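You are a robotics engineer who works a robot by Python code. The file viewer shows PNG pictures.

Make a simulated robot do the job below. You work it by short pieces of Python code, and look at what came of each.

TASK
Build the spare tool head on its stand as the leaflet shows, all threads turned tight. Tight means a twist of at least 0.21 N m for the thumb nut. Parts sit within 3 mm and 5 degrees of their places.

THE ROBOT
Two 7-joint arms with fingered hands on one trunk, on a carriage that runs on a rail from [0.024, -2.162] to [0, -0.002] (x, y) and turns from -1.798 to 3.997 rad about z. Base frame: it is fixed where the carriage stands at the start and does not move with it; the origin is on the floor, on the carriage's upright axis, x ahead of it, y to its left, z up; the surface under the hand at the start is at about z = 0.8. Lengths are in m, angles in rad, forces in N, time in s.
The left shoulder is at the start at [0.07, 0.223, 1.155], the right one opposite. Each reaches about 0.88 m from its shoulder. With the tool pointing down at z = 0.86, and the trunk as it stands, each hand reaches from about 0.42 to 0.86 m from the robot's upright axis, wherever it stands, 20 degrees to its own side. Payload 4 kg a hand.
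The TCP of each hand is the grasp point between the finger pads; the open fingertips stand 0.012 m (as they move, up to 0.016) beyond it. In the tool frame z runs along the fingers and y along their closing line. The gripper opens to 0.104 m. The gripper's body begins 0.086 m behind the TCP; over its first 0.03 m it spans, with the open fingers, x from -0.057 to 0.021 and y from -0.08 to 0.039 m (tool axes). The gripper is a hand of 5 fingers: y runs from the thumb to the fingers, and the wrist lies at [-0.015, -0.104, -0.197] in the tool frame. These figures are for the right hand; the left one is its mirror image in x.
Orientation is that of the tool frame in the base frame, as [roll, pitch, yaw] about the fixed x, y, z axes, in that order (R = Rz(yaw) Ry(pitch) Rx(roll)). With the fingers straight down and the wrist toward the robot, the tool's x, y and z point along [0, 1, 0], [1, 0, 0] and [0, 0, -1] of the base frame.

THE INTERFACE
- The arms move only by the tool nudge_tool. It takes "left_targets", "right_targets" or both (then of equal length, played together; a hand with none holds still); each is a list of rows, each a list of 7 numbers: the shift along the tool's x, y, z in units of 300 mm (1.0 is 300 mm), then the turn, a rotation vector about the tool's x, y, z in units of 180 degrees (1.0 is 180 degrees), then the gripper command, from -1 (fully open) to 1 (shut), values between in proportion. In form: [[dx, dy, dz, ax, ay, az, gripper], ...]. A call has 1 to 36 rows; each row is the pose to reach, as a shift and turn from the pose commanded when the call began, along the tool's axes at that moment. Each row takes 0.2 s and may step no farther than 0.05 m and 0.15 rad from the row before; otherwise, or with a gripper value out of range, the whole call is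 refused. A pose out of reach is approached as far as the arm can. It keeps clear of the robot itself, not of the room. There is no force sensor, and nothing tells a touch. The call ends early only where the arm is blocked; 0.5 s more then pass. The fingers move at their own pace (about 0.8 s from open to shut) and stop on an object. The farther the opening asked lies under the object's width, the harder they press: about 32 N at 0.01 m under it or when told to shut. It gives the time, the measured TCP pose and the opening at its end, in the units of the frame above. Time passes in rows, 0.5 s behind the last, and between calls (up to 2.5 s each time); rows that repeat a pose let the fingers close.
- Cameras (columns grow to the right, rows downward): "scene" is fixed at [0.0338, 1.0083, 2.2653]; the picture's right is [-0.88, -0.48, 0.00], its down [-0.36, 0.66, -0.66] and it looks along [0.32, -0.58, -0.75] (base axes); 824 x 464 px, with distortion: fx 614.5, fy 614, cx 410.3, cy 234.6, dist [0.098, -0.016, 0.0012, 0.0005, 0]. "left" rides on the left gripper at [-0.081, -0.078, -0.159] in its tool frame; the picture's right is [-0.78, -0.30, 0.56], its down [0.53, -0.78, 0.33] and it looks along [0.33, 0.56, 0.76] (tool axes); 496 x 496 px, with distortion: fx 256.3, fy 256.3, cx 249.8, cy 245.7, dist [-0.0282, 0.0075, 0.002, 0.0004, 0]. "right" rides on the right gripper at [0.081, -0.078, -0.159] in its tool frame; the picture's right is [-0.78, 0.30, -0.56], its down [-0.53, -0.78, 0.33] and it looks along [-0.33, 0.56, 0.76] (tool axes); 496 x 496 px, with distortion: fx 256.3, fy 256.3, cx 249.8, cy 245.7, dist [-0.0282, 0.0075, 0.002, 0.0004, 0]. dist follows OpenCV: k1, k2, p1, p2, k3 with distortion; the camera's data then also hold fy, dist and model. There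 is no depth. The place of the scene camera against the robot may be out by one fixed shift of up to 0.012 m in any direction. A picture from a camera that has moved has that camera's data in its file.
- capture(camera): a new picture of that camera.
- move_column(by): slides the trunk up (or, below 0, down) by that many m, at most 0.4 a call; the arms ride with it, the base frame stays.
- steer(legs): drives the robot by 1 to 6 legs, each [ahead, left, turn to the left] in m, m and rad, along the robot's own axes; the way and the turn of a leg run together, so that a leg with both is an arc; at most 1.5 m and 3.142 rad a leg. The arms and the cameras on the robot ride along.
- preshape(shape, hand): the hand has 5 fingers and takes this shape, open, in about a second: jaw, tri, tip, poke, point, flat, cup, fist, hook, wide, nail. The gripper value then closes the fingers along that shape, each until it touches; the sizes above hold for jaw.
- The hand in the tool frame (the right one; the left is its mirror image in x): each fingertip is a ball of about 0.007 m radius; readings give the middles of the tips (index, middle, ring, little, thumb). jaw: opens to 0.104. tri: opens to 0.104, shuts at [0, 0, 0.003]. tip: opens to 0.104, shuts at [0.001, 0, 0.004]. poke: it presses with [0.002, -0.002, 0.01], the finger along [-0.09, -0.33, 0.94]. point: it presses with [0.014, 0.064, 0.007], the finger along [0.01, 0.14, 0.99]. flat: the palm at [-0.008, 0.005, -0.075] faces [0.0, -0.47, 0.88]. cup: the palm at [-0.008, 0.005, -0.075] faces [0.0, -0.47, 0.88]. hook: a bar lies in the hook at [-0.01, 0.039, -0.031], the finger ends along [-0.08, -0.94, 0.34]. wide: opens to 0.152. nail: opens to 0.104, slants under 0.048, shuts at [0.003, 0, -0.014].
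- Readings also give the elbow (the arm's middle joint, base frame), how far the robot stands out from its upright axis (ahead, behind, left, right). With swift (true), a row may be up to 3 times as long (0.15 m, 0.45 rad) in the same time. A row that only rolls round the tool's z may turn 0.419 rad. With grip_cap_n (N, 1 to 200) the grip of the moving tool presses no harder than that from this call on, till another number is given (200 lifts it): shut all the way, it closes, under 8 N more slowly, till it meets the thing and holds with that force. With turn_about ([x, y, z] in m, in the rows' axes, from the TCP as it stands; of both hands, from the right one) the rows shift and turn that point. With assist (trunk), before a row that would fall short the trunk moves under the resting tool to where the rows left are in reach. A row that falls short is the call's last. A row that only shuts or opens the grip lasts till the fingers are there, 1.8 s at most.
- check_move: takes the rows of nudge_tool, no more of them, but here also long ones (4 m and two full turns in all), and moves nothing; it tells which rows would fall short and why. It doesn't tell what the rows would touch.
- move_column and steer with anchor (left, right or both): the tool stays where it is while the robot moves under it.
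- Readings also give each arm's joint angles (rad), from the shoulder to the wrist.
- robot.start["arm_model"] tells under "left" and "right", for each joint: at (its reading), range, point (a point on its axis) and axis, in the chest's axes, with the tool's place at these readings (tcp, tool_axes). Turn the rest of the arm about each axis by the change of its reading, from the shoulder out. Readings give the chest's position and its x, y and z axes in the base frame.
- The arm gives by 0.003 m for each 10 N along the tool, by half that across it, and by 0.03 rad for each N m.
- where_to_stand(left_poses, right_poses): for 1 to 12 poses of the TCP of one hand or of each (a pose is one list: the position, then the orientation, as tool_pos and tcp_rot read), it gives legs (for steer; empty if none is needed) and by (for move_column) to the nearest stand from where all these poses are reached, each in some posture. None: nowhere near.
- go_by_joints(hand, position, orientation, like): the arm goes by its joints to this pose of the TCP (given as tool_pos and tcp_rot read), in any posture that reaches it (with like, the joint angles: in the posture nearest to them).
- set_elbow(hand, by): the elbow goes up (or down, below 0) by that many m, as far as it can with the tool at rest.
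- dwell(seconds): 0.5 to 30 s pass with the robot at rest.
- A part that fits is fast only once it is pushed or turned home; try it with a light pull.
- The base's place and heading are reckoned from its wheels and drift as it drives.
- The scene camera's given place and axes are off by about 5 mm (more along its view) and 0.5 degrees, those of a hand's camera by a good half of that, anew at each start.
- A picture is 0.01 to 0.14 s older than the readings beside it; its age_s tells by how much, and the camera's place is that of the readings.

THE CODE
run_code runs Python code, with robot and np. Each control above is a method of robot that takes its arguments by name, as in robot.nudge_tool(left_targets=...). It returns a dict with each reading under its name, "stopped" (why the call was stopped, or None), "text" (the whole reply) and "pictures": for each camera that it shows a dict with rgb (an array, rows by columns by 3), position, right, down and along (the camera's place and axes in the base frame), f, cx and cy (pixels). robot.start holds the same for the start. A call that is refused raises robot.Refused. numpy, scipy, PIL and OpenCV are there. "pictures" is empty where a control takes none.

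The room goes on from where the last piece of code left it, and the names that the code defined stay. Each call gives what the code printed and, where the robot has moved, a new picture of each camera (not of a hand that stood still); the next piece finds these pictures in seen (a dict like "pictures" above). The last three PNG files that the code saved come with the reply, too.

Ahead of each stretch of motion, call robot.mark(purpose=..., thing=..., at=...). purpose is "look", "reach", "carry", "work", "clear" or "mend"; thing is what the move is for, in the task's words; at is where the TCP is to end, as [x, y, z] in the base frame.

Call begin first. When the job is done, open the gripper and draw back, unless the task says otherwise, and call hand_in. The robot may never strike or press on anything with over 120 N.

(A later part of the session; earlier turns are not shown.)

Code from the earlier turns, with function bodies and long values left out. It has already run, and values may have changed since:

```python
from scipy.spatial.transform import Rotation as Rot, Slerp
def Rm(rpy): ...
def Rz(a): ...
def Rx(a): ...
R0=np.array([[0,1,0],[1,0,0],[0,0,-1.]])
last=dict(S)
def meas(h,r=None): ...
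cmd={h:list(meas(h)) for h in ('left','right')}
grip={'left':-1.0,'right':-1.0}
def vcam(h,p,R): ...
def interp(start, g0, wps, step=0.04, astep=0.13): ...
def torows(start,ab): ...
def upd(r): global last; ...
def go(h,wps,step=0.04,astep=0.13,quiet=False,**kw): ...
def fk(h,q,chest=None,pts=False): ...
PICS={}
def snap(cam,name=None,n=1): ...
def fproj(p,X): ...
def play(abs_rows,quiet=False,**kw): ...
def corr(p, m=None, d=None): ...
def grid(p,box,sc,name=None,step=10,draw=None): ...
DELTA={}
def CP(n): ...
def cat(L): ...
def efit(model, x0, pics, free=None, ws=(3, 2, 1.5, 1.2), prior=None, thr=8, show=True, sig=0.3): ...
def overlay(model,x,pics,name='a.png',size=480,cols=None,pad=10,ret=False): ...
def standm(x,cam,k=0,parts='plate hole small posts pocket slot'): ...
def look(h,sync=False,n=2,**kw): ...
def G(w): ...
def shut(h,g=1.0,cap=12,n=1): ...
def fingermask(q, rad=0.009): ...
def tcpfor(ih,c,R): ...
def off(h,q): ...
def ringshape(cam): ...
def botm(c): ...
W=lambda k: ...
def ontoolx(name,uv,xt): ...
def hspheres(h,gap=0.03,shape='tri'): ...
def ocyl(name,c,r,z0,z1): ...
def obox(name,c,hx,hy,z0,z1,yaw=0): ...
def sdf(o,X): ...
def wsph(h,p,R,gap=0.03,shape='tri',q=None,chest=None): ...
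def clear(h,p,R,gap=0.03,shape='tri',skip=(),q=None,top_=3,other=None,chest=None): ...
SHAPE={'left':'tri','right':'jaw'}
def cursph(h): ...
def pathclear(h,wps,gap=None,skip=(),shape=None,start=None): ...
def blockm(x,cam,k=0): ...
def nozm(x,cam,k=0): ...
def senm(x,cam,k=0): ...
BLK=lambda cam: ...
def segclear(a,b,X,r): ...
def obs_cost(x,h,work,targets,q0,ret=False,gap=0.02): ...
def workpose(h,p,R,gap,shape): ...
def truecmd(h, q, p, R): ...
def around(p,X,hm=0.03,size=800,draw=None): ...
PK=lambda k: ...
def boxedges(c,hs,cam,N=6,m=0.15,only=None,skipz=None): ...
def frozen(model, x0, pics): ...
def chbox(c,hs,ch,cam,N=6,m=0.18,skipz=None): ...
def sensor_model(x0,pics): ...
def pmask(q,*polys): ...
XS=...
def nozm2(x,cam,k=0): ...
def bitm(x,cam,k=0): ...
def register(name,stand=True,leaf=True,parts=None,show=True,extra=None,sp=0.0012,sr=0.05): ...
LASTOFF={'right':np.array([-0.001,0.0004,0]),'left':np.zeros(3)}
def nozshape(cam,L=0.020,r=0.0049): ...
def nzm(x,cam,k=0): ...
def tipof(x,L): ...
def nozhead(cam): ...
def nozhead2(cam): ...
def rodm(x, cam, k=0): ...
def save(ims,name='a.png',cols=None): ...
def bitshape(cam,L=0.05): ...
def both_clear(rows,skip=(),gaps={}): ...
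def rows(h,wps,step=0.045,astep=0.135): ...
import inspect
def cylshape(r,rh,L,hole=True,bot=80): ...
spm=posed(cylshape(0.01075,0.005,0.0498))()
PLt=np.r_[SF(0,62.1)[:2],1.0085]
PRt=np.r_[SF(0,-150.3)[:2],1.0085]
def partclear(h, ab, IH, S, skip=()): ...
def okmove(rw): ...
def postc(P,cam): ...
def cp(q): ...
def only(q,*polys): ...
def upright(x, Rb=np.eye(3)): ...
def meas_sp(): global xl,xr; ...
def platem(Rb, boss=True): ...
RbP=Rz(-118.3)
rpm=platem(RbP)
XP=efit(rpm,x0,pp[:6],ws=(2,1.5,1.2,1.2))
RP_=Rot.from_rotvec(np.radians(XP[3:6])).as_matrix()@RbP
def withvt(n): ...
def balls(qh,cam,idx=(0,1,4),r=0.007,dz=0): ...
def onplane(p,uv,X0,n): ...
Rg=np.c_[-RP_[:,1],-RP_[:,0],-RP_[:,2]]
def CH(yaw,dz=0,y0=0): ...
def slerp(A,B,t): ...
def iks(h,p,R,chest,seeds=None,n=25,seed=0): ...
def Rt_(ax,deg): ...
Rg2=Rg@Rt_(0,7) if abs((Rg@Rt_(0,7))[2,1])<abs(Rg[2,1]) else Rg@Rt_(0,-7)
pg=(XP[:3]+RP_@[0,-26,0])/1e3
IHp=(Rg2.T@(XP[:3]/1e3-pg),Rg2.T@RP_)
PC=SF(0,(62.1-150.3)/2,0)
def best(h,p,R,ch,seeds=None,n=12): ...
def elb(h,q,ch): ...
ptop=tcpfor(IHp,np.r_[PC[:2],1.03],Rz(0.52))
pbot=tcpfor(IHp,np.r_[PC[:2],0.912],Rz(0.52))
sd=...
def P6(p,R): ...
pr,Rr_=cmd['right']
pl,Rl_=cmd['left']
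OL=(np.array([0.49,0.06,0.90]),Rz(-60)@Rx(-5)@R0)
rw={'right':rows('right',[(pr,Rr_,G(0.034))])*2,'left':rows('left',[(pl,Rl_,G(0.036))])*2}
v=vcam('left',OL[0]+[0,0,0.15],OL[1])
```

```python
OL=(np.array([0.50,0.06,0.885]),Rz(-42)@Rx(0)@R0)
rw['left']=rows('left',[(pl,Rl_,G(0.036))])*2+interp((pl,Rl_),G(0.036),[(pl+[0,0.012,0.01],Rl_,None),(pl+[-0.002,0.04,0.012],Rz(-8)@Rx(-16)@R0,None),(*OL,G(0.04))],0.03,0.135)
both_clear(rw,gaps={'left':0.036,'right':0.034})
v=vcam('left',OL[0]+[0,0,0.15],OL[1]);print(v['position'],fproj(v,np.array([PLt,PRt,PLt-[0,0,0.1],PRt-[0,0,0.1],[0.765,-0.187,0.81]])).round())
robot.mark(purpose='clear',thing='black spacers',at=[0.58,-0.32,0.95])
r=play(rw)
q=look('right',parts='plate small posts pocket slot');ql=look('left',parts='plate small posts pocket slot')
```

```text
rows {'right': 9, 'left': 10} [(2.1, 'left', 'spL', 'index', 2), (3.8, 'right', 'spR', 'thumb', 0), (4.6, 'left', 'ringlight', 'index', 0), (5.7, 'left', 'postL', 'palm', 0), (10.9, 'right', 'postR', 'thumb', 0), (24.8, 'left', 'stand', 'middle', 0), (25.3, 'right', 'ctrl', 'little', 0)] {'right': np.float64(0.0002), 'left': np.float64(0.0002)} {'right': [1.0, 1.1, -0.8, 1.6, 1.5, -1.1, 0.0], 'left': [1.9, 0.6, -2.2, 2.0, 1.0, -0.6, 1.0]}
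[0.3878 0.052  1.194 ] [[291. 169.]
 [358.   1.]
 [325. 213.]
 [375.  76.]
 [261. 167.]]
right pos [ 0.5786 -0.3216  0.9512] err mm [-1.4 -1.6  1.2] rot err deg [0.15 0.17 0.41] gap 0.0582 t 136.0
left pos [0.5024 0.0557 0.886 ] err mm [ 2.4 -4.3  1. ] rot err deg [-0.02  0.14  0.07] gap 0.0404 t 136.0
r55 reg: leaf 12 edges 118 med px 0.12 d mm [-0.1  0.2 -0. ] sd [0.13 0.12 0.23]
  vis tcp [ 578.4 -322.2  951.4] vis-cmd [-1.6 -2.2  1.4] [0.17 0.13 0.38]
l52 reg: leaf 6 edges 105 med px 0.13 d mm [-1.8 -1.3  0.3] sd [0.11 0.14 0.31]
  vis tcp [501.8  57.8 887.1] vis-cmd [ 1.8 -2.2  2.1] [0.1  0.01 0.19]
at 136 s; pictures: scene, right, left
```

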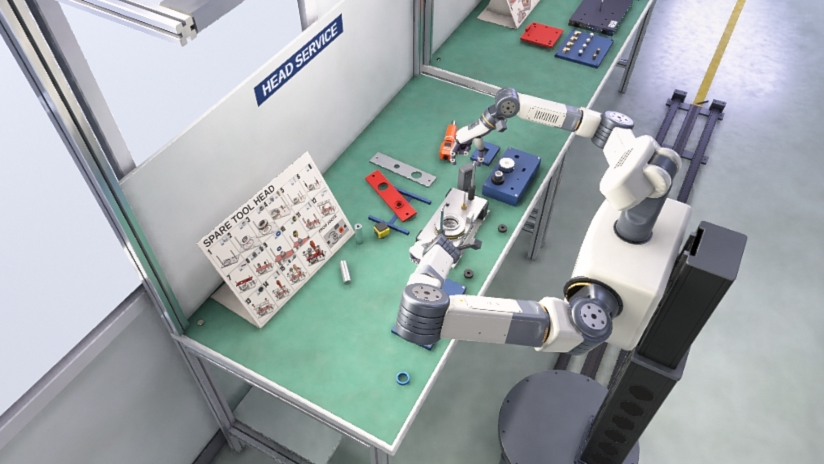

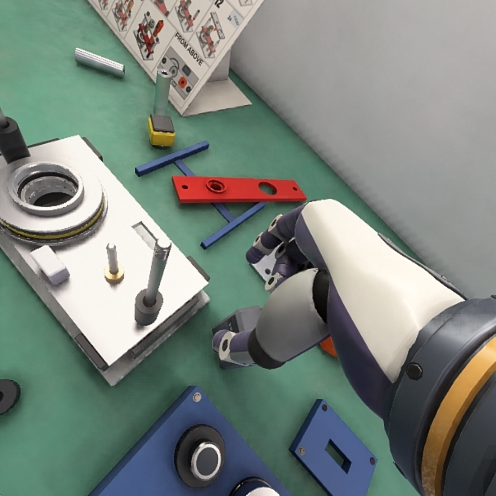

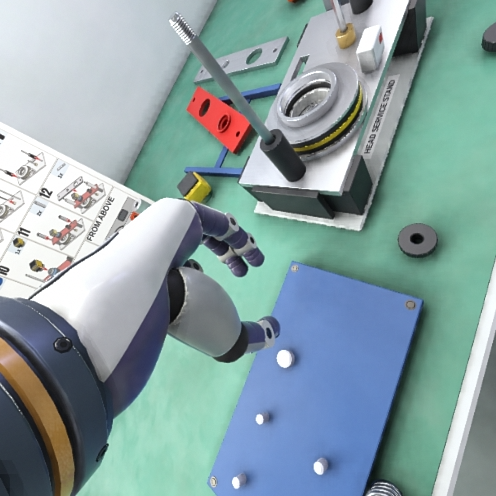

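```python
BASE={'R':np.eye(3),'t':np.zeros(3)}
def meas(h,r=None):
    r=r or last
    return BASE['R']@np.array(r[h+'_tool_pos'],float)+BASE['t'],BASE['R']@Rm(r[h+'_tcp_rot'])
def applybase(p,Rb,t):
    p['position']=Rb@np.array(p['position'])+t
    for k in('right','down','along'): p[k]=Rb@np.array(p[k])
def snap(cam,name=None,n=1):
    ps=[robot.capture(camera=cam)['pictures'][cam] for i in range(n)]
    p=dict(ps[0])
    if n>1: p['rgb']=np.mean([a['rgb'] for a in ps],0).round().astype(np.uint8)
    if cam!='scene':
        applybase(p,BASE['R'],BASE['t'])
        p['tool']=meas(cam); p['cmd']=(cmd[cam][0].copy(),cmd[cam][1].copy()); p['hand']=cam; p['tips']=np.array(last[cam+'_fingertips'])
    if name: PICS[name]=p
    return p
before={h:meas(h) for h in cmd}
robot.mark(purpose='reach',thing='red plate',at=[float(v) for v in pg])
r=upd(robot.move_column(by=0.15,anchor='right'));print(r['text'][:200])
for h in cmd: print(h,(meas(h)[0]-before[h][0]).round(4))
r=upd(robot.steer(legs=[[0.0017,-0.15,0.0],[0.0,0.0,0.58]],anchor='both'));print(r['text'])
for h in cmd: print(h,(meas(h)[0]-before[h][0]).round(4),np.degrees(Rot.from_matrix(meas(h)[1]@before[h][1].T).as_rotvec()).round(2))
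for h in cmd: cmd[h]=list(meas(h))
```

```text
time_s: 138.9
left_tool_pos: [0.5033, 0.0572, 1.0362]
left_tcp_rot: [-3.14, -0.001, 0.841]
left_finger_gap: 0.0404
left_shape: tri
left_fingertips: [[-0.0088, 0.0265, 0.004], [0.0088, 0.0271, 0.0044],
left [0.0009 0.0015 0.1502]
right [-0.0009  0.0002  0.001 ]
time_s: 147.4
left_tool_pos: [0.5035, 0.0549, 1.0373]
left_tcp_rot: [-3.138, 0.002, 0.838]
left_finger_gap: 0.0405
left_shape: tri
left_fingertips: [[-0.0088, 0.0265, 0.004], [0.0088, 0.0271, 0.0044], [0.025, -0.0073, -0.0544], [0.0366, -0.0075, -0.0625], [0.0004, -0.0282, 0.0031]]
left_joint angles: [1.756, 0.197, -2.033, 1.511, 1.901, -0.525, -0.159]
left_elbow: [0.1894, 0.2975, 1.3584]
right_tool_pos: [0.578, -0.3234, 0.9522]
right_tcp_rot: [3.14, -0.208, 2.012]
right_finger_gap: 0.0582
right_shape: tip
right_fingertips: [[-0.0006, 0.0377, 0.0041], [-0.0089, -0.0042, -0.0467], [-0.0247, -0.0077, -0.0555], [-0.0359, -0.0085, -0.0621], [-0.0003, -0.0376, 0.0031]]
right_joint angles: [0.435, 1.803, -1.182, 2.039, 0.705, -0.209, 1.21]
right_elbow: [0.3507, -0.5927, 1.3601]
trunk travel left (down, up): [-0.799, 0.141]
robot x, y, heading: [0.0018, -0.1542, 0.576]
stands out: [0.6, 1.305, 0.38, 1.948]
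chest position: [0.0013, -0.1526, 1.3033]
chest axes: [[0.8373, 0.5468, 0.0], [-0.5468, 0.8373, -0.0001], [-0.0001, 0.0001, 1.0]]
left [ 0.0011 -0.0008  0.1513] [ 0.08  0.09 -0.06]
right [-0.0006 -0.0018  0.001 ] [-0.18 -0.28 -0.15]
at 147 s; pictures: scene, left
```

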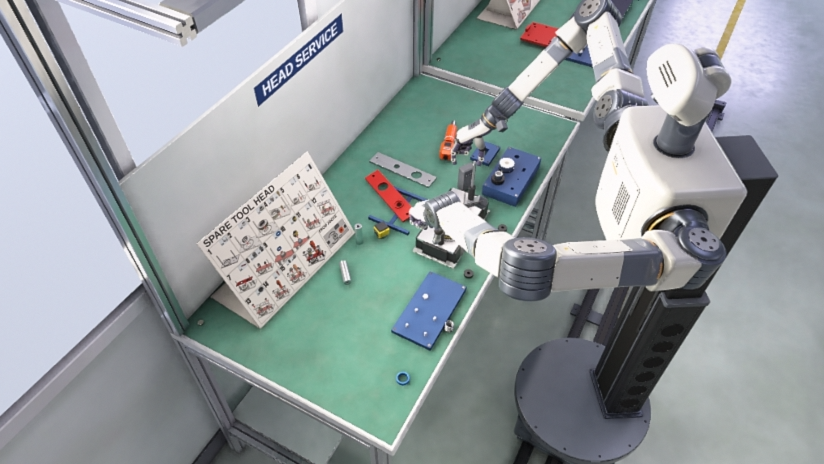

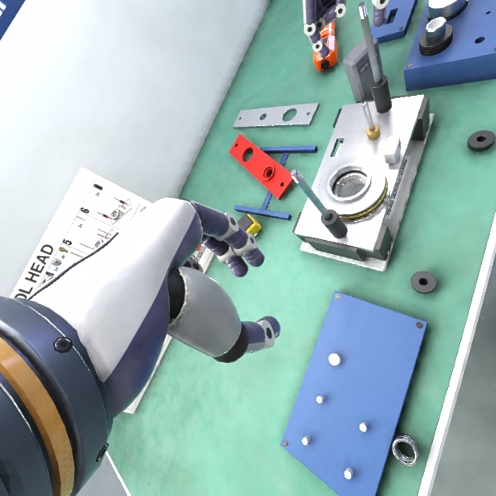

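```python
RED=lambda cam: rpm(XP,cam)
def SPC(cam): return spm(np.r_[PLt[:2]*1e3,905.2,0,0,0],cam)+spm(np.r_[PRt[:2]*1e3,905.2,0,0,0],cam)
LASTOFF.clear()
def basecheck(extra,parts='plate small posts pocket slot'):
    out={}
    for h in('right','left'):
        q_=look(h,parts=parts,extra=extra,sp=0.01,sr=1.0);d=DELTA[q_['name']];print('   rot deg',np.degrees(d[3:]).round(2));out[h]=q_
    return out
o=basecheck([RED,BLK,SPC]);q=o['right'];ql=o['left']
def ov(p,fs,box=(0,0,496,496),sc=2):
    L=[]
    for f in fs: L+=f(p['position'])
    return grid(p,box,sc,step=0,draw=[cat(L)[0]])
STD=lambda cam: standm(XS,cam,0,'plate small posts pocket slot')
save([ov(q,[STD,RED,BLK,SPC]),ov(ql,[STD,RED,BLK,SPC])],'a.png')
```

```text
r56 reg: leaf 12 edges 443 med px 0.16 d mm [1.3 0.9 0.5] sd [0.1  0.1  0.17]
  vis tcp [ 578.1 -324.   951.9] vis-cmd [ 0.1 -0.6 -0.3] [-0.03  0.04  0.06]
   rot deg [-0.07 -0.07  0.1 ]
l53 reg: leaf 1 edges 492 med px 0.19 d mm [-0.2  0.3  0.4] sd [0.15 0.18 0.31]
  vis tcp [ 503.1   56.2 1036.7] vis-cmd [-0.4  1.3 -0.6] [ 0.04 -0.17  0.11]
   rot deg [ 0.05 -0.14  0.1 ]
at 147 s; pictures: a.png
```

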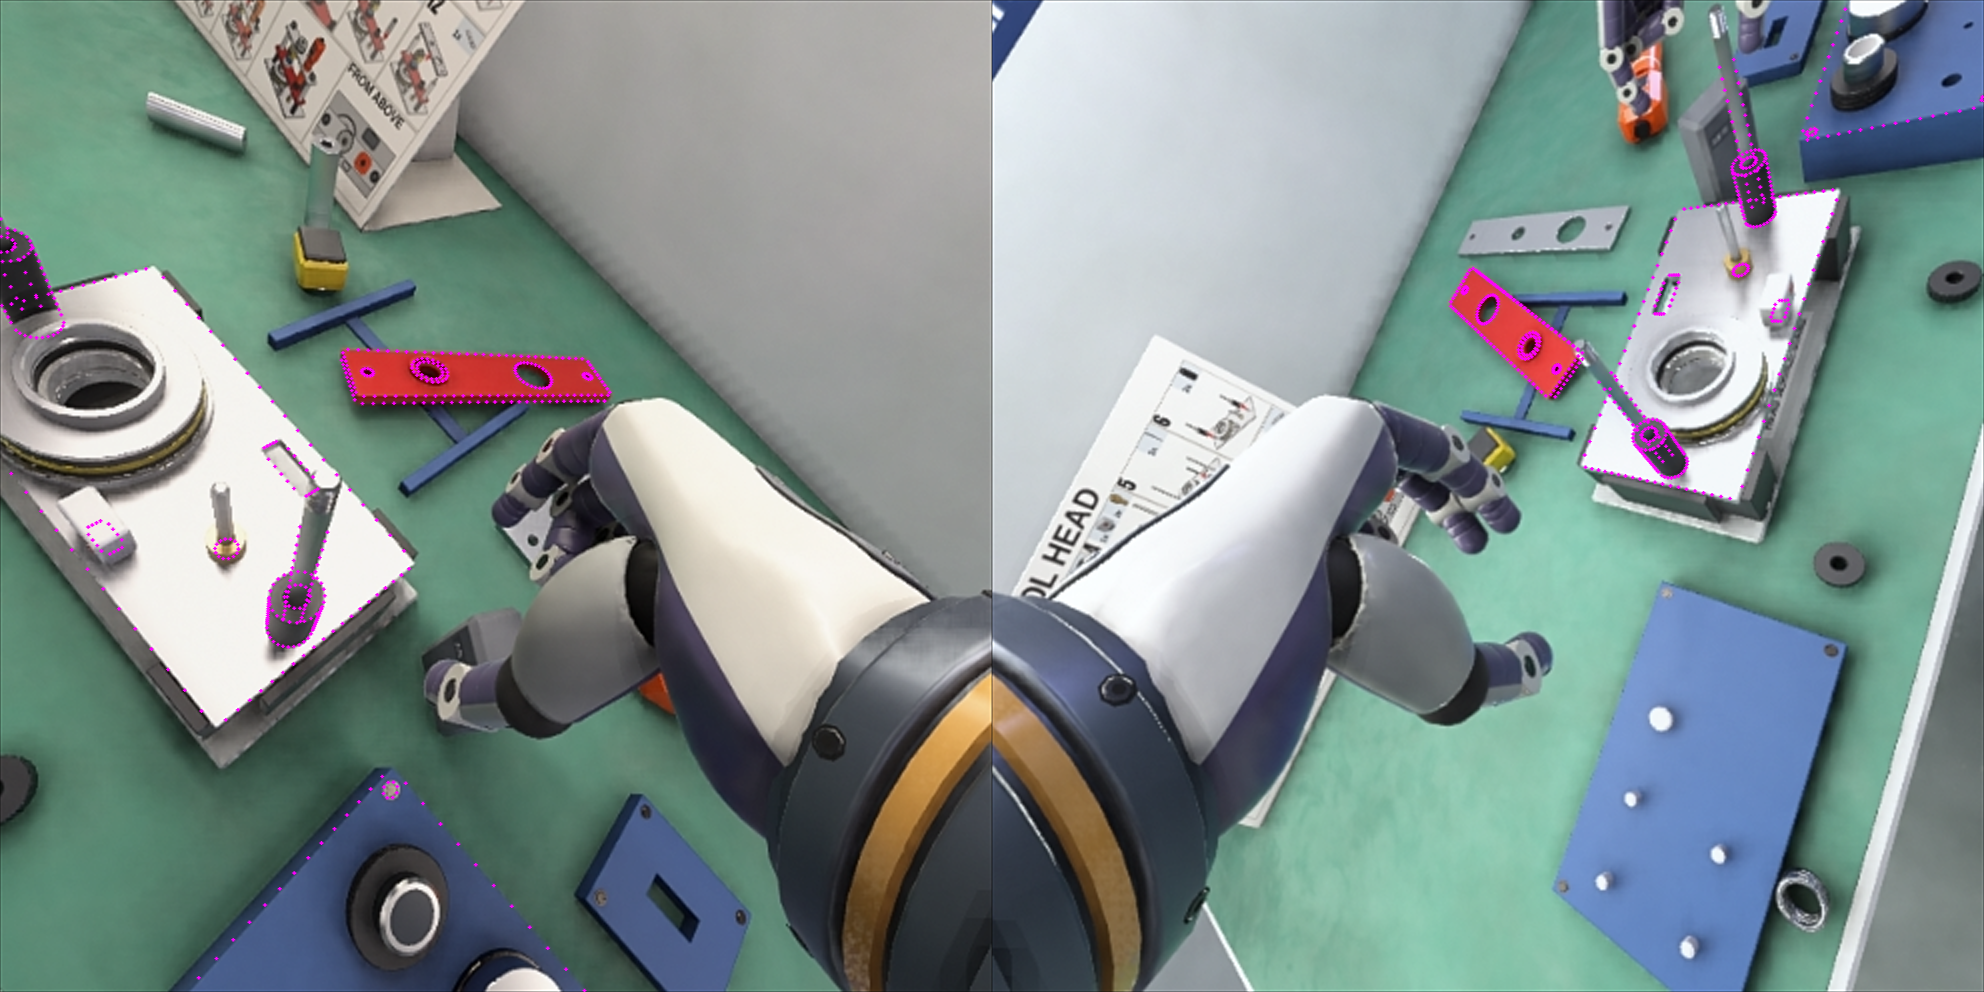

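```python
BASE['R']=Rz(0.1);BASE['t']=np.array([0.45,-0.15,0])-Rz(0.1)@np.array([0.45,-0.15,0])+np.array([0.0004,0.0005,0.0003]);LASTOFF.clear()
def railm(x,cam,k=0):
    R=Rz(x[3]);c=np.array([x[0],x[1],x[2]-x[6]/2])/1e3
    return [(c+W@R.T,Tn@R.T) for W,Tn in boxedges(np.zeros(3),np.array([x[4],x[5],x[6]/2])/1e3,R.T@(cam-c),N=10,m=0.08)]
pq=[CP(n) for n in('r50','r53','r55','l47','l50','l51')]
XRr=efit(railm,[725,-237,812,0,71,4.5,13],pq,ws=(2,1.5,1.2));XRl=efit(railm,[725,-88,812,0,71,4.5,13],[pq[i] for i in(0,1,2,4,5)],ws=(2,1.5,1.2))
RbG=Rz(-92.7);gpm=platem(RbG,boss=False)
pq2=[CP(n) for n in('l47','l48','l49','l50','l51','l53')]
XG=efit(gpm,[815,-332.4,804,0,0,0,120,27,5,4.4,23,10,-56,18,0,0],pq2,free=[0,1,2,5,6,7,8,9,10,11,12,13],ws=(3,2,1.5,1.2))
save(overlay(railm,XRr,pq[:3],ret=True,size=500)+overlay(gpm,XG,pq2[3:],ret=True,size=500),'a.png',3)
```

```text
fit [ 728.46 -237.37  809.53    0.68   71.46    4.54   11.23] 
 sd [0.15 0.05 0.14 0.05 0.12 0.04 0.15] n [83, 89, 85, 79, 79, 79] med px 0.17
fit [726.77 -87.94 810.2    0.41  71.6    4.53  11.59] 
 sd [0.13 0.06 0.15 0.05 0.09 0.05 0.15] n [84, 85, 89, 90, 90] med px 0.13
fit [ 815.63 -332.86  805.82    0.      0.     -0.23  120.52   27.11   -0.02    4.02   23.96    9.86  -56.33   17.93    0.      0.  ] 
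 sd [0.15 0.11 0.14 0.   0.   0.02 0.09 0.04 0.09 0.07 0.12 0.06 0.11 0.05 0.   0.  ] n [200, 200, 200, 200, 200, 200] med px 0.08
at 147 s; pictures: a.png
```

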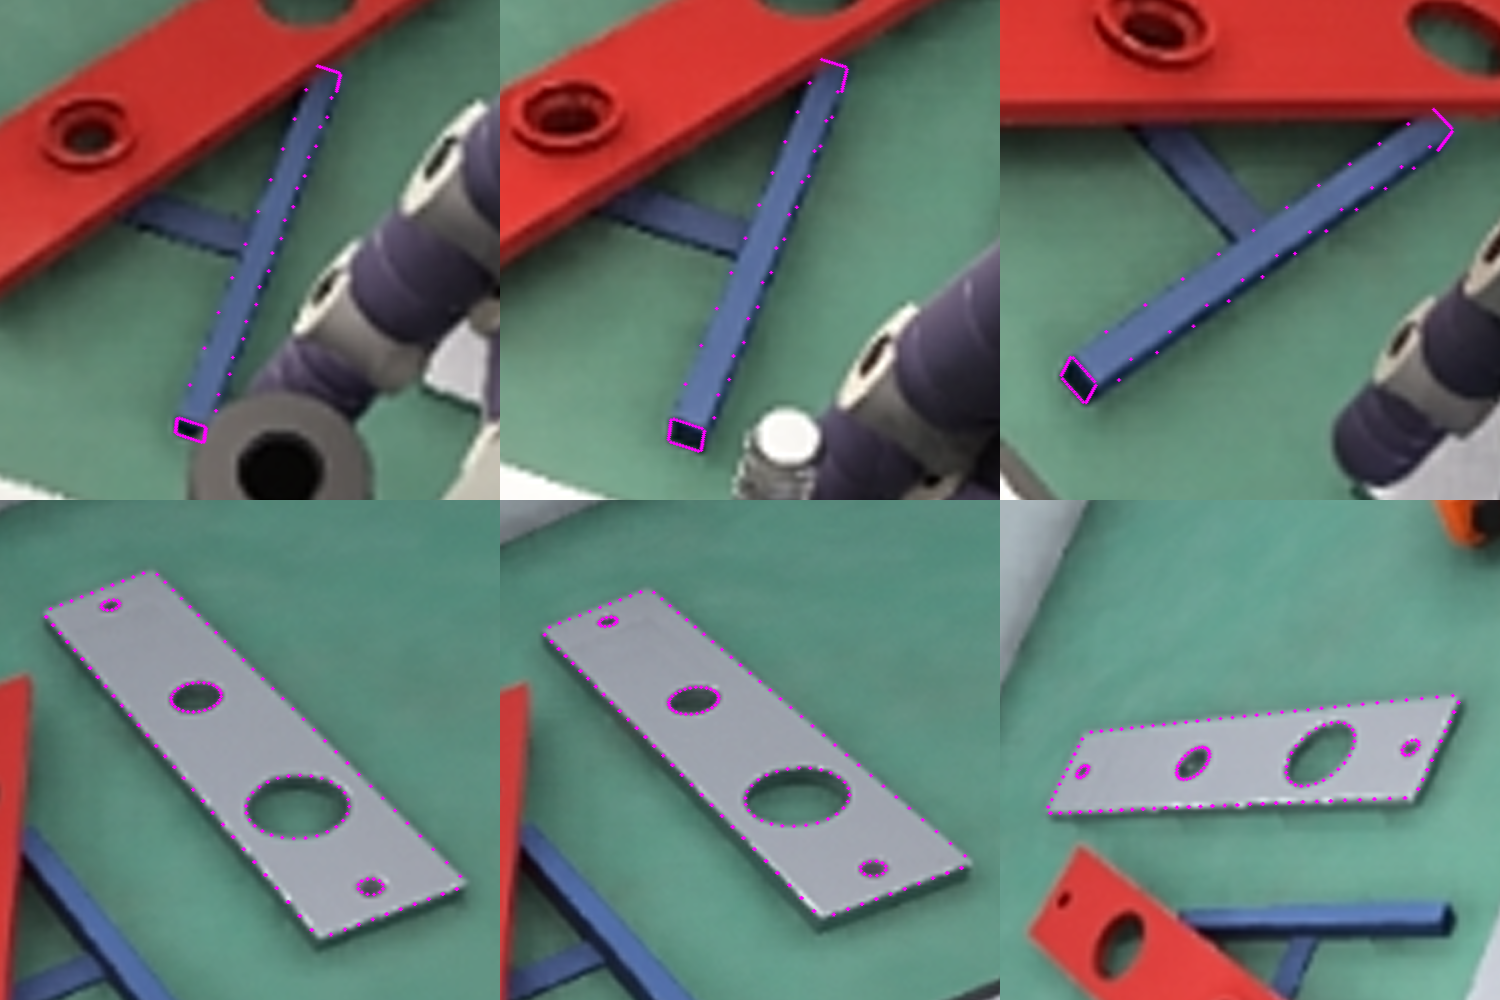

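```python
XG[8]=7.15
def GRY(cam): return [c for c in gpm(XG,cam)]
def RAIL(cam): return railm(XRr,cam)+railm(XRl,cam)
obox('railR',(0.7285,-0.2374),0.0715,0.0046,0.798,0.810,0.6);obox('railL',(0.7268,-0.088),0.0715,0.0046,0.798,0.810,0.6)
Rg2=Rg@Rt_(0,-7.9);print(Rg2.round(3))
VG=-30
Fc=XP[:3]+RP_@[-XP[7],VG,0];Tc=XP[:3]+RP_@[XP[7],VG,-3];mid=(Fc+Tc)/2;mid[2]=809.5+34*abs(Rg2[2,1])
gP=mid/1e3-Rg2@np.array([-0.0003,0.0003,0.0036]);print(gP)
print(clear('right',gP,Rg2,0.064,'tri'))
rw={'right':interp(cmd['right'],-1,[([0.66,-0.28,0.925],slerp(cmd['right'][1],Rg2,0.5),G(0.085)),(gP+[-0.02,-0.015,0.06],slerp(cmd['right'][1],Rg2,0.93),G(0.068)),(gP+[0,0,0.03],Rg2,G(0.066),0.02)],0.04,0.135)}
SHAPE['right']='tri';grip['right']=-1
both_clear(rw)
r=upd(robot.preshape(shape='tri',hand='right'))
if okmove(rw):
    r=play(rw);print(last['right_elbow'],last['right_joint angles'])
    q=look('right',parts='plate posts slot',extra=[RED,GRY,RAIL]);ql=look('left',parts='plate posts slot',extra=[RED,GRY,RAIL,BLK,SPC])
    print(np.array(last['right_fingertips'])[[0,1,4]])
    save([ov(q,[STD,RED,GRY,RAIL]),around(ql,gP,0.08,992,draw=[balls(q,ql['position'])])],'a.png')
```

```text
[[-0.883  0.467 -0.049]
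 [ 0.47   0.881 -0.063]
 [ 0.014 -0.078 -0.997]]
[ 0.7611 -0.1854  0.8158]
[(0.1, 'table', 'middle'), (4.0, 'railR', 'thumb'), (45.2, 'railL', 'index')]
rows {'right': 9} [(27.4, 'right', 'railR', 'thumb', 8), (30.0, 'right', 'table', 'middle', 8), (30.1, 'right', 'ctrl', 'thumb', 2), (52.4, 'right', 'railL', 'index', 8), (53.0, 'right', 'postR', 'thumb', 0), (55.8, 'right', 'spR', 'thumb', 1), (56.3, 'right', 'stand', 'thumb', 3)] {'right': np.float64(0.0002)} {'right': [0.7, 0.8, -0.6, 0.9, 1.4, -0.9, -0.7]}
every row is in reach
right pos [ 0.7611 -0.1833  0.8467] err mm [-0.   2.2  0.9] rot err deg [-0.01 -0.01  0.02] gap 0.0656 t 150.7
[0.4556, -0.4045, 1.1278] [0.71, 0.808, -0.728, 0.925, 1.436, -0.904, -0.744]
r57 reg: leaf 20 edges 348 med px 0.24 d mm [ 0.6 -0.4 -0.3] sd [0.1  0.07 0.1 ]
  vis tcp [ 761.6 -184.   846.2] vis-cmd [0.5 1.4 0.4] [-0.05  0.04 -0.02]
l54 reg: leaf 1 edges 815 med px 0.19 d mm [ 0.4  0.1 -0.7] sd [0.13 0.14 0.23]
  vis tcp [ 503.4   55.9 1035.7] vis-cmd [-0.1  1.  -1.6] [-0.01 -0.12  0.06]
[[ 0.0083  0.0402  0.0041]
 [-0.0089  0.0402  0.0038]
 [-0.0002 -0.0393  0.003 ]]
at 151 s; pictures: scene, right, a.png
```

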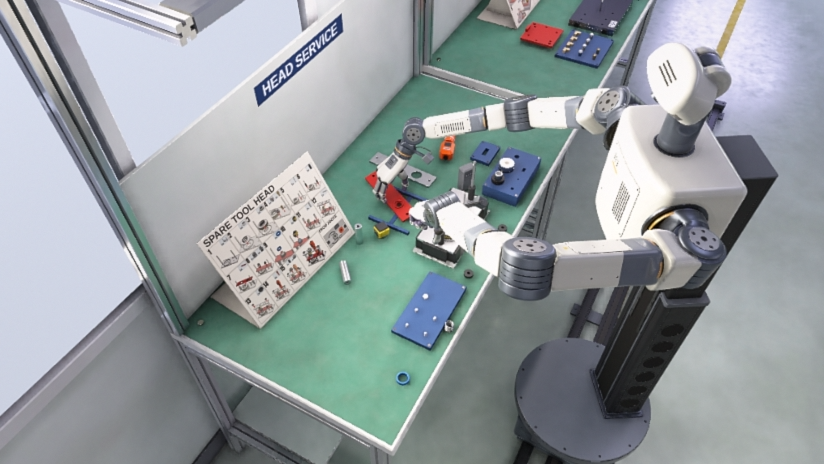

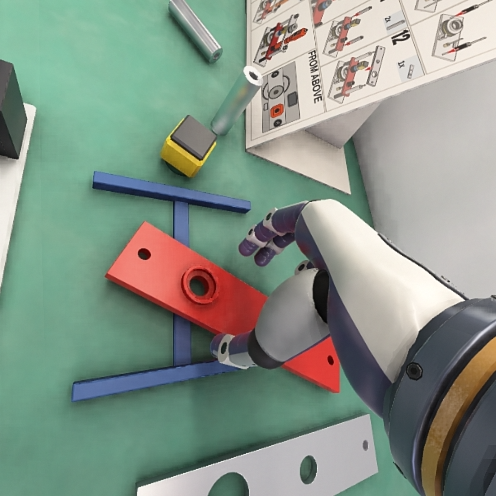

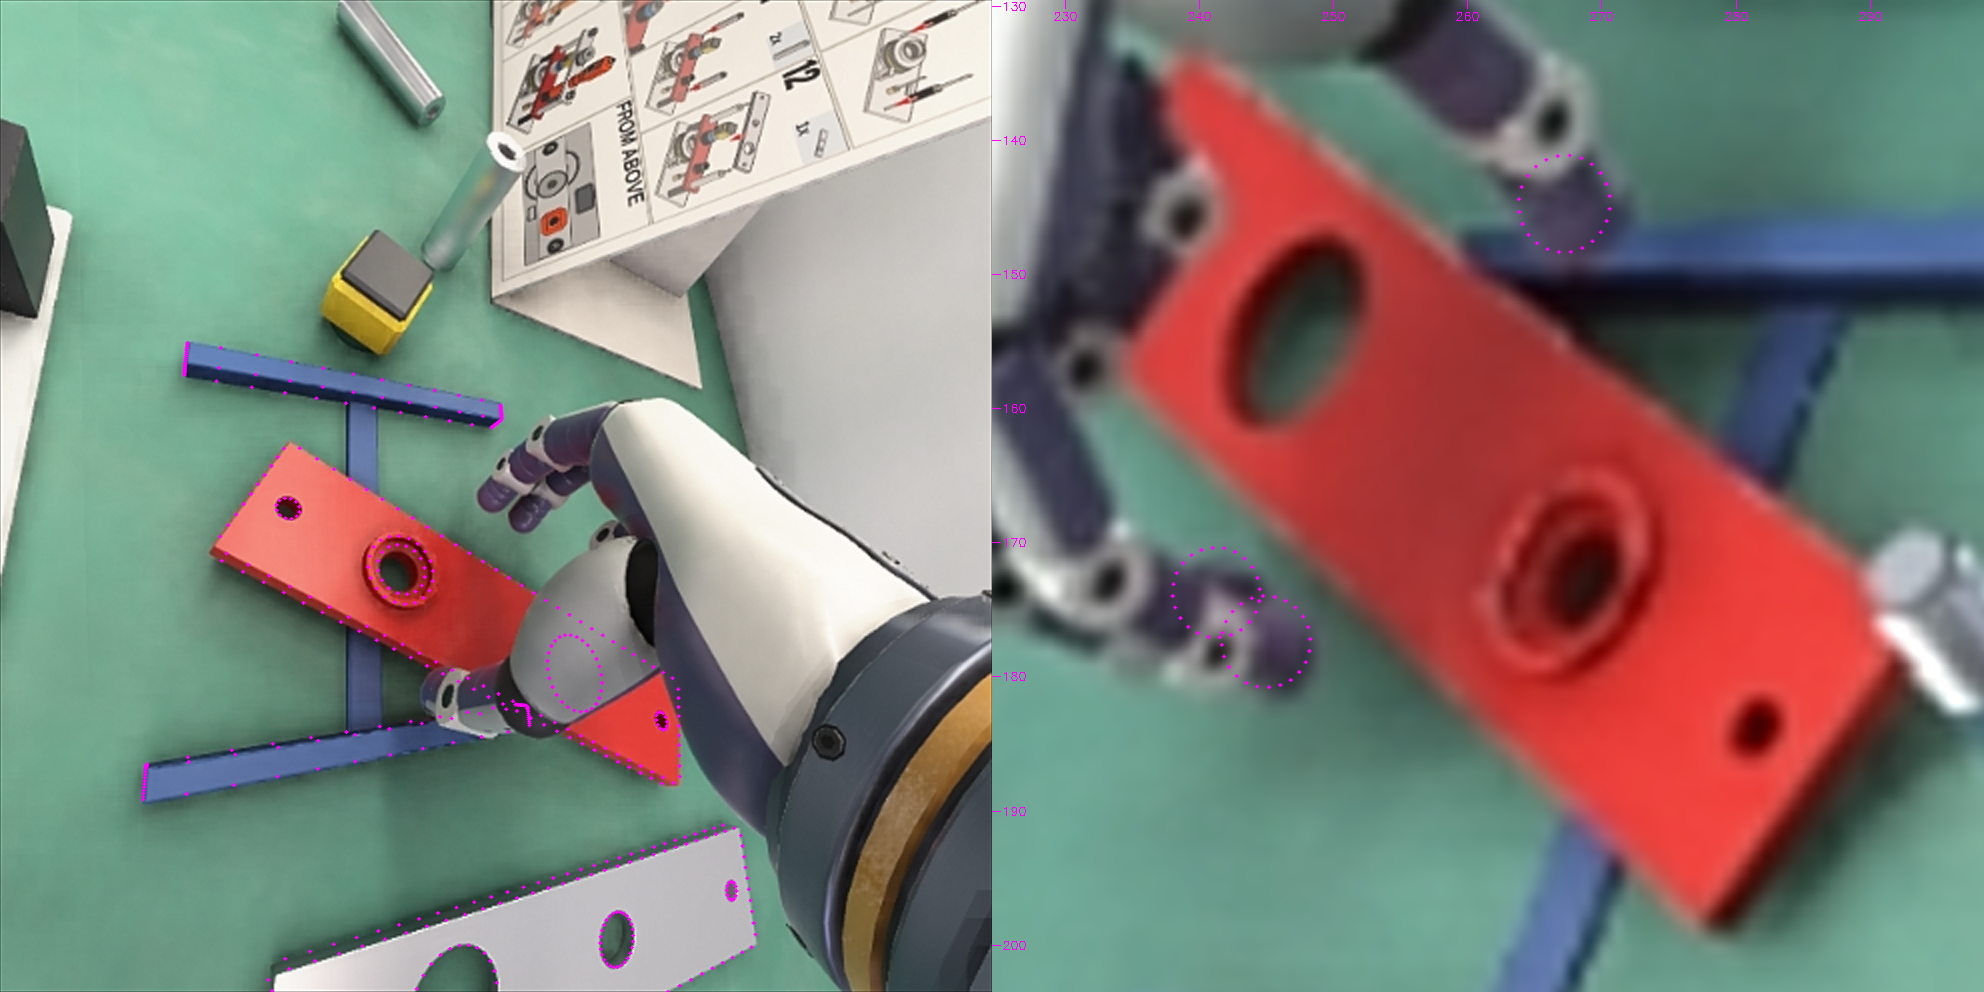

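```python
p,R=truecmd('right',q,gP-[0,0,0.001],Rg2)
r=go('right',[(p+[0,0,0.008],R,G(0.064),0.012),(p,R,None,0.004)])
q=look('right',parts='plate posts slot',extra=[RED,GRY,RAIL]);ql=look('left',parts='plate posts slot',extra=[RED,GRY,RAIL,BLK,SPC])
print(np.array(last['right_fingertips'])[[0,1,4]]);print((q['vt'][0]+q['tips'][[0,1,4]]@q['vt'][1].T)*1e3)
save([around(q,gP,0.06,992,draw=[balls(q,q['position'])]),around(ql,gP,0.07,992,draw=[balls(q,ql['position'])])],'a.png')
```

```text
right pos [ 0.7611 -0.1863  0.8156] err mm [0.4 0.6 1.2] rot err deg [ 0.07 -0.1  -0.12] gap 0.0641 t 152.0
r58 reg: leaf 10 edges 293 med px 0.25 d mm [ 0.1 -0.9 -0.5] sd [0.1  0.07 0.1 ]
  vis tcp [ 761.7 -186.3  815.1] vis-cmd [1.1 0.6 0.7] [-0.04 -0.01 -0.09]
l55 reg: leaf 1 edges 772 med px 0.21 d mm [ 0.  -0.1 -0.4] sd [0.13 0.14 0.23]
  vis tcp [ 503.2   55.9 1036.1] vis-cmd [-0.3  1.  -1.2] [-0.01 -0.14  0.08]
[[ 0.009   0.0383  0.004 ]
 [-0.0086  0.0389  0.0039]
 [-0.0002 -0.0393  0.003 ]]
[[ 771.5032 -148.5873  808.203 ]
 [ 787.3137 -156.3411  808.0193]
 [ 743.3034 -221.1429  815.1205]]
at 152 s; pictures: scene, right, a.png
```

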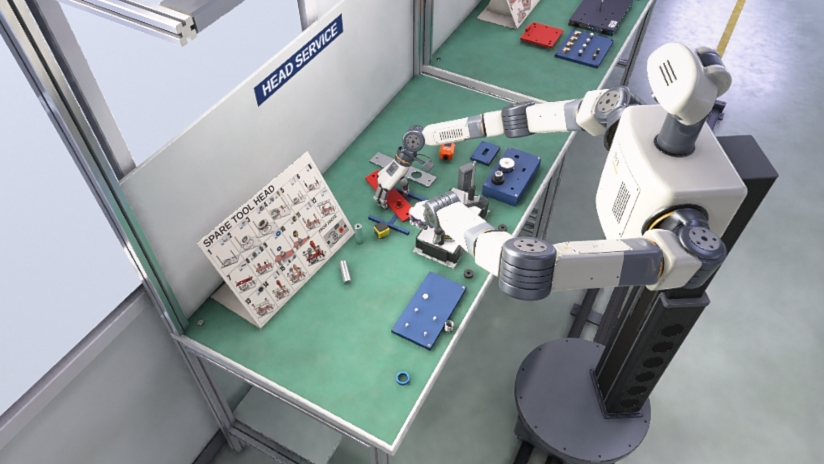

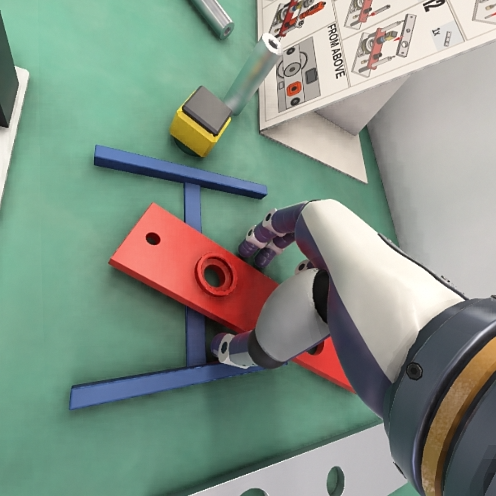

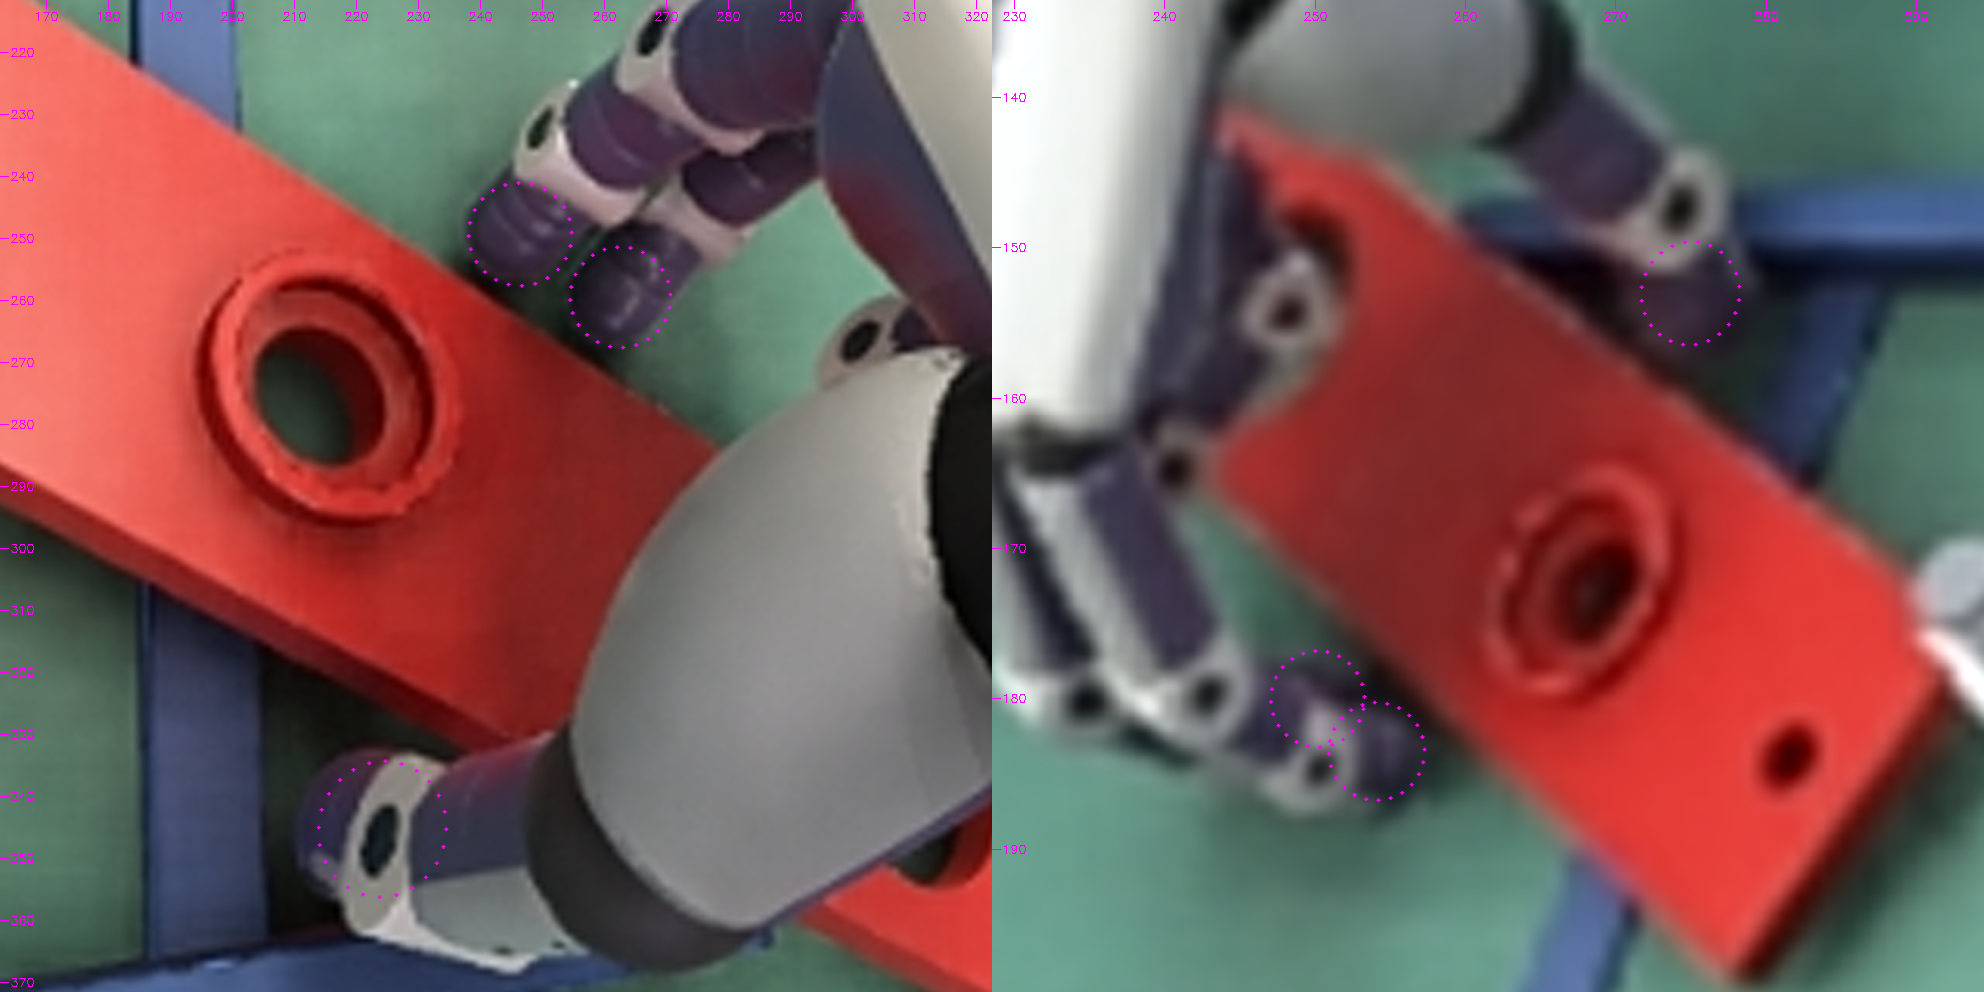

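```python
r=go('right',[(cmd['right'][0]+[0,0.0004,-0.002],cmd['right'][1],None)])
q=look('right',parts='plate posts slot',extra=[RED,GRY,RAIL])
print(np.array(last['right_fingertips'])[[0,1,4]]);print((q['vt'][0]+q['tips'][[0,1,4]]@q['vt'][1].T)*1e3)
```

```text
right pos [ 0.7619 -0.186   0.8153] err mm [1.2 0.5 2.9] rot err deg [ 0.21 -0.44 -0.01] gap 0.0639 t 152.7
r59 reg: leaf 10 edges 284 med px 0.24 d mm [ 0.6 -0.3 -0.4] sd [0.1  0.07 0.1 ]
  vis tcp [ 762.4 -185.9  814.8] vis-cmd [1.8 0.5 2.4] [ 0.2  -0.27 -0.12]
[[ 0.0083  0.0385  0.0046]
 [-0.0078  0.0376  0.0039]
 [-0.0002 -0.0393  0.003 ]]
[[ 772.9499 -148.3881  807.5023]
 [ 786.7565 -156.7278  808.0818]
 [ 743.9959 -220.7683  814.6039]]
at 153 s; pictures: scene
```

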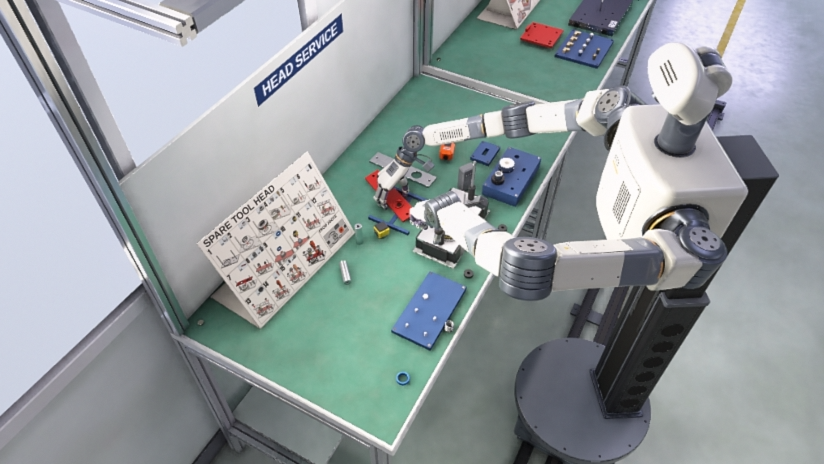

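```python
r=shut('right',1.0,cap=25,n=2)
q=look('right',parts='plate posts slot',extra=[GRY,RAIL]);ql=look('left',parts='plate posts slot',extra=[GRY,RAIL,BLK,SPC])
def plate_meas(x0,model,Rb,pics,prior=(5,5,5,5,5,5)):
    return efit(model,x0,pics,free=range(6),ws=(3,2,1.3),prior=list(prior)+[1]*10)
def tips_in(x,Rb,qh,idx=(0,1,4)):
    R=Rot.from_rotvec(np.radians(x[3:6])).as_matrix()@Rb;v,Rv=qh['vt']
    print('tips in the part frame',(((v+qh['tips'][list(idx)]@Rv.T)*1e3-x[:3])@R).round(1).tolist())
xp=plate_meas(XP,rpm,RbP,[fingermask(cp(q)),ql]);tips_in(xp,RbP,q)
save([around(q,gP,0.1,992,draw=[cat(rpm(xp,q['position']))[0]]),around(ql,gP,0.12,992,draw=[cat(rpm(xp,ql['position']))[0]])],'a.png')
```

```text
right pos [ 0.7608 -0.1851  0.8138] err mm [0.1 1.4 1.4] rot err deg [ 0.01 -0.2   0.05] gap 0.0216 t 154.4
[[0.0093, 0.0125, 0.0023], [-0.0087, 0.0113, -0.0001], [0.0025, -0.0079, -0.0011]]
r60 reg: leaf 9 edges 165 med px 0.24 d mm [-0.4  0.2 -0.7] sd [0.11 0.09 0.11]
  vis tcp [ 761.6 -186.2  812.1] vis-cmd [ 1.   0.3 -0.2] [-0.02  0.01 -0.01]
l56 reg: leaf 1 edges 618 med px 0.18 d mm [-0.7 -1.  -2.2] sd [0.14 0.14 0.23]
  vis tcp [ 503.4   55.8 1035.6] vis-cmd [-0.1  0.9 -1.7] [-0.04 -0.14  0.05]
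Traceback (most recent call last):
  File "code124", line 4, in plate_meas
    return efit(model,x0,pics,free=range(6),ws=(3,2,1.3),prior=list(prior)+[1]*10)
  File "code21", line 59, in efit
    s=least_squares(res2,x[free],method='lm',diff_step=None,x_scale=1.0);x[free]=s.x
  File "code21", line 57, in res2
    e=res(y);e=np.sign(e)*np.sqrt(2.0*np.log1p(e*e/2.0))
  File "code21", line 54, in res
    o.append((((fproj(p,W)-tg)*n).sum(1)*np.minimum(1,np.sqrt(b/40)))[ok]/sig)
                ~~~~~~~~~~^~~
ValueError: operands could not be broadcast together with shapes (178,2) (208,2)
at 154 s; pictures: scene, right
```

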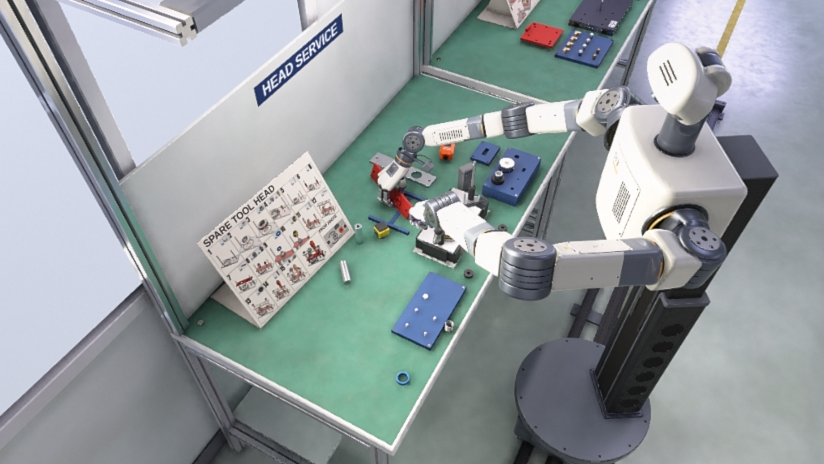

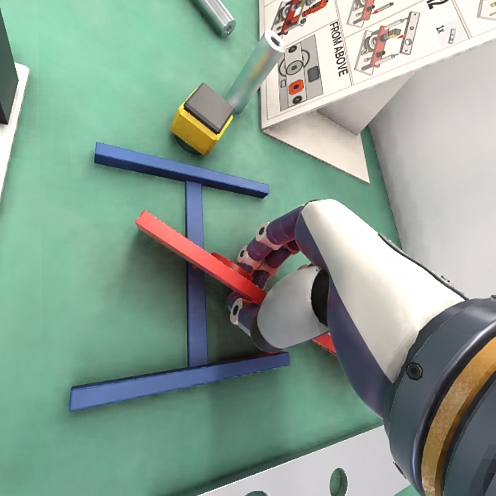

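```python
sc=look('scene')
save([around(q,gP,0.11,660,draw=[balls(q,q['position'])]),around(ql,gP+[0.02,-0.01,0.02],0.13,660,draw=[balls(q,ql['position'])]),around(sc,gP+[0.02,-0.01,0.02],0.15,660)],'a.png')
print((q['vt'][0]+q['tips'][[0,1,4]]@q['vt'][1].T)*1e3)
```

```text
[[ 759.1056 -170.9279  809.0136]
 [ 774.5512 -180.2896  811.2483]
 [ 755.7406 -191.8756  813.8955]]
at 154 s; pictures: a.png
```

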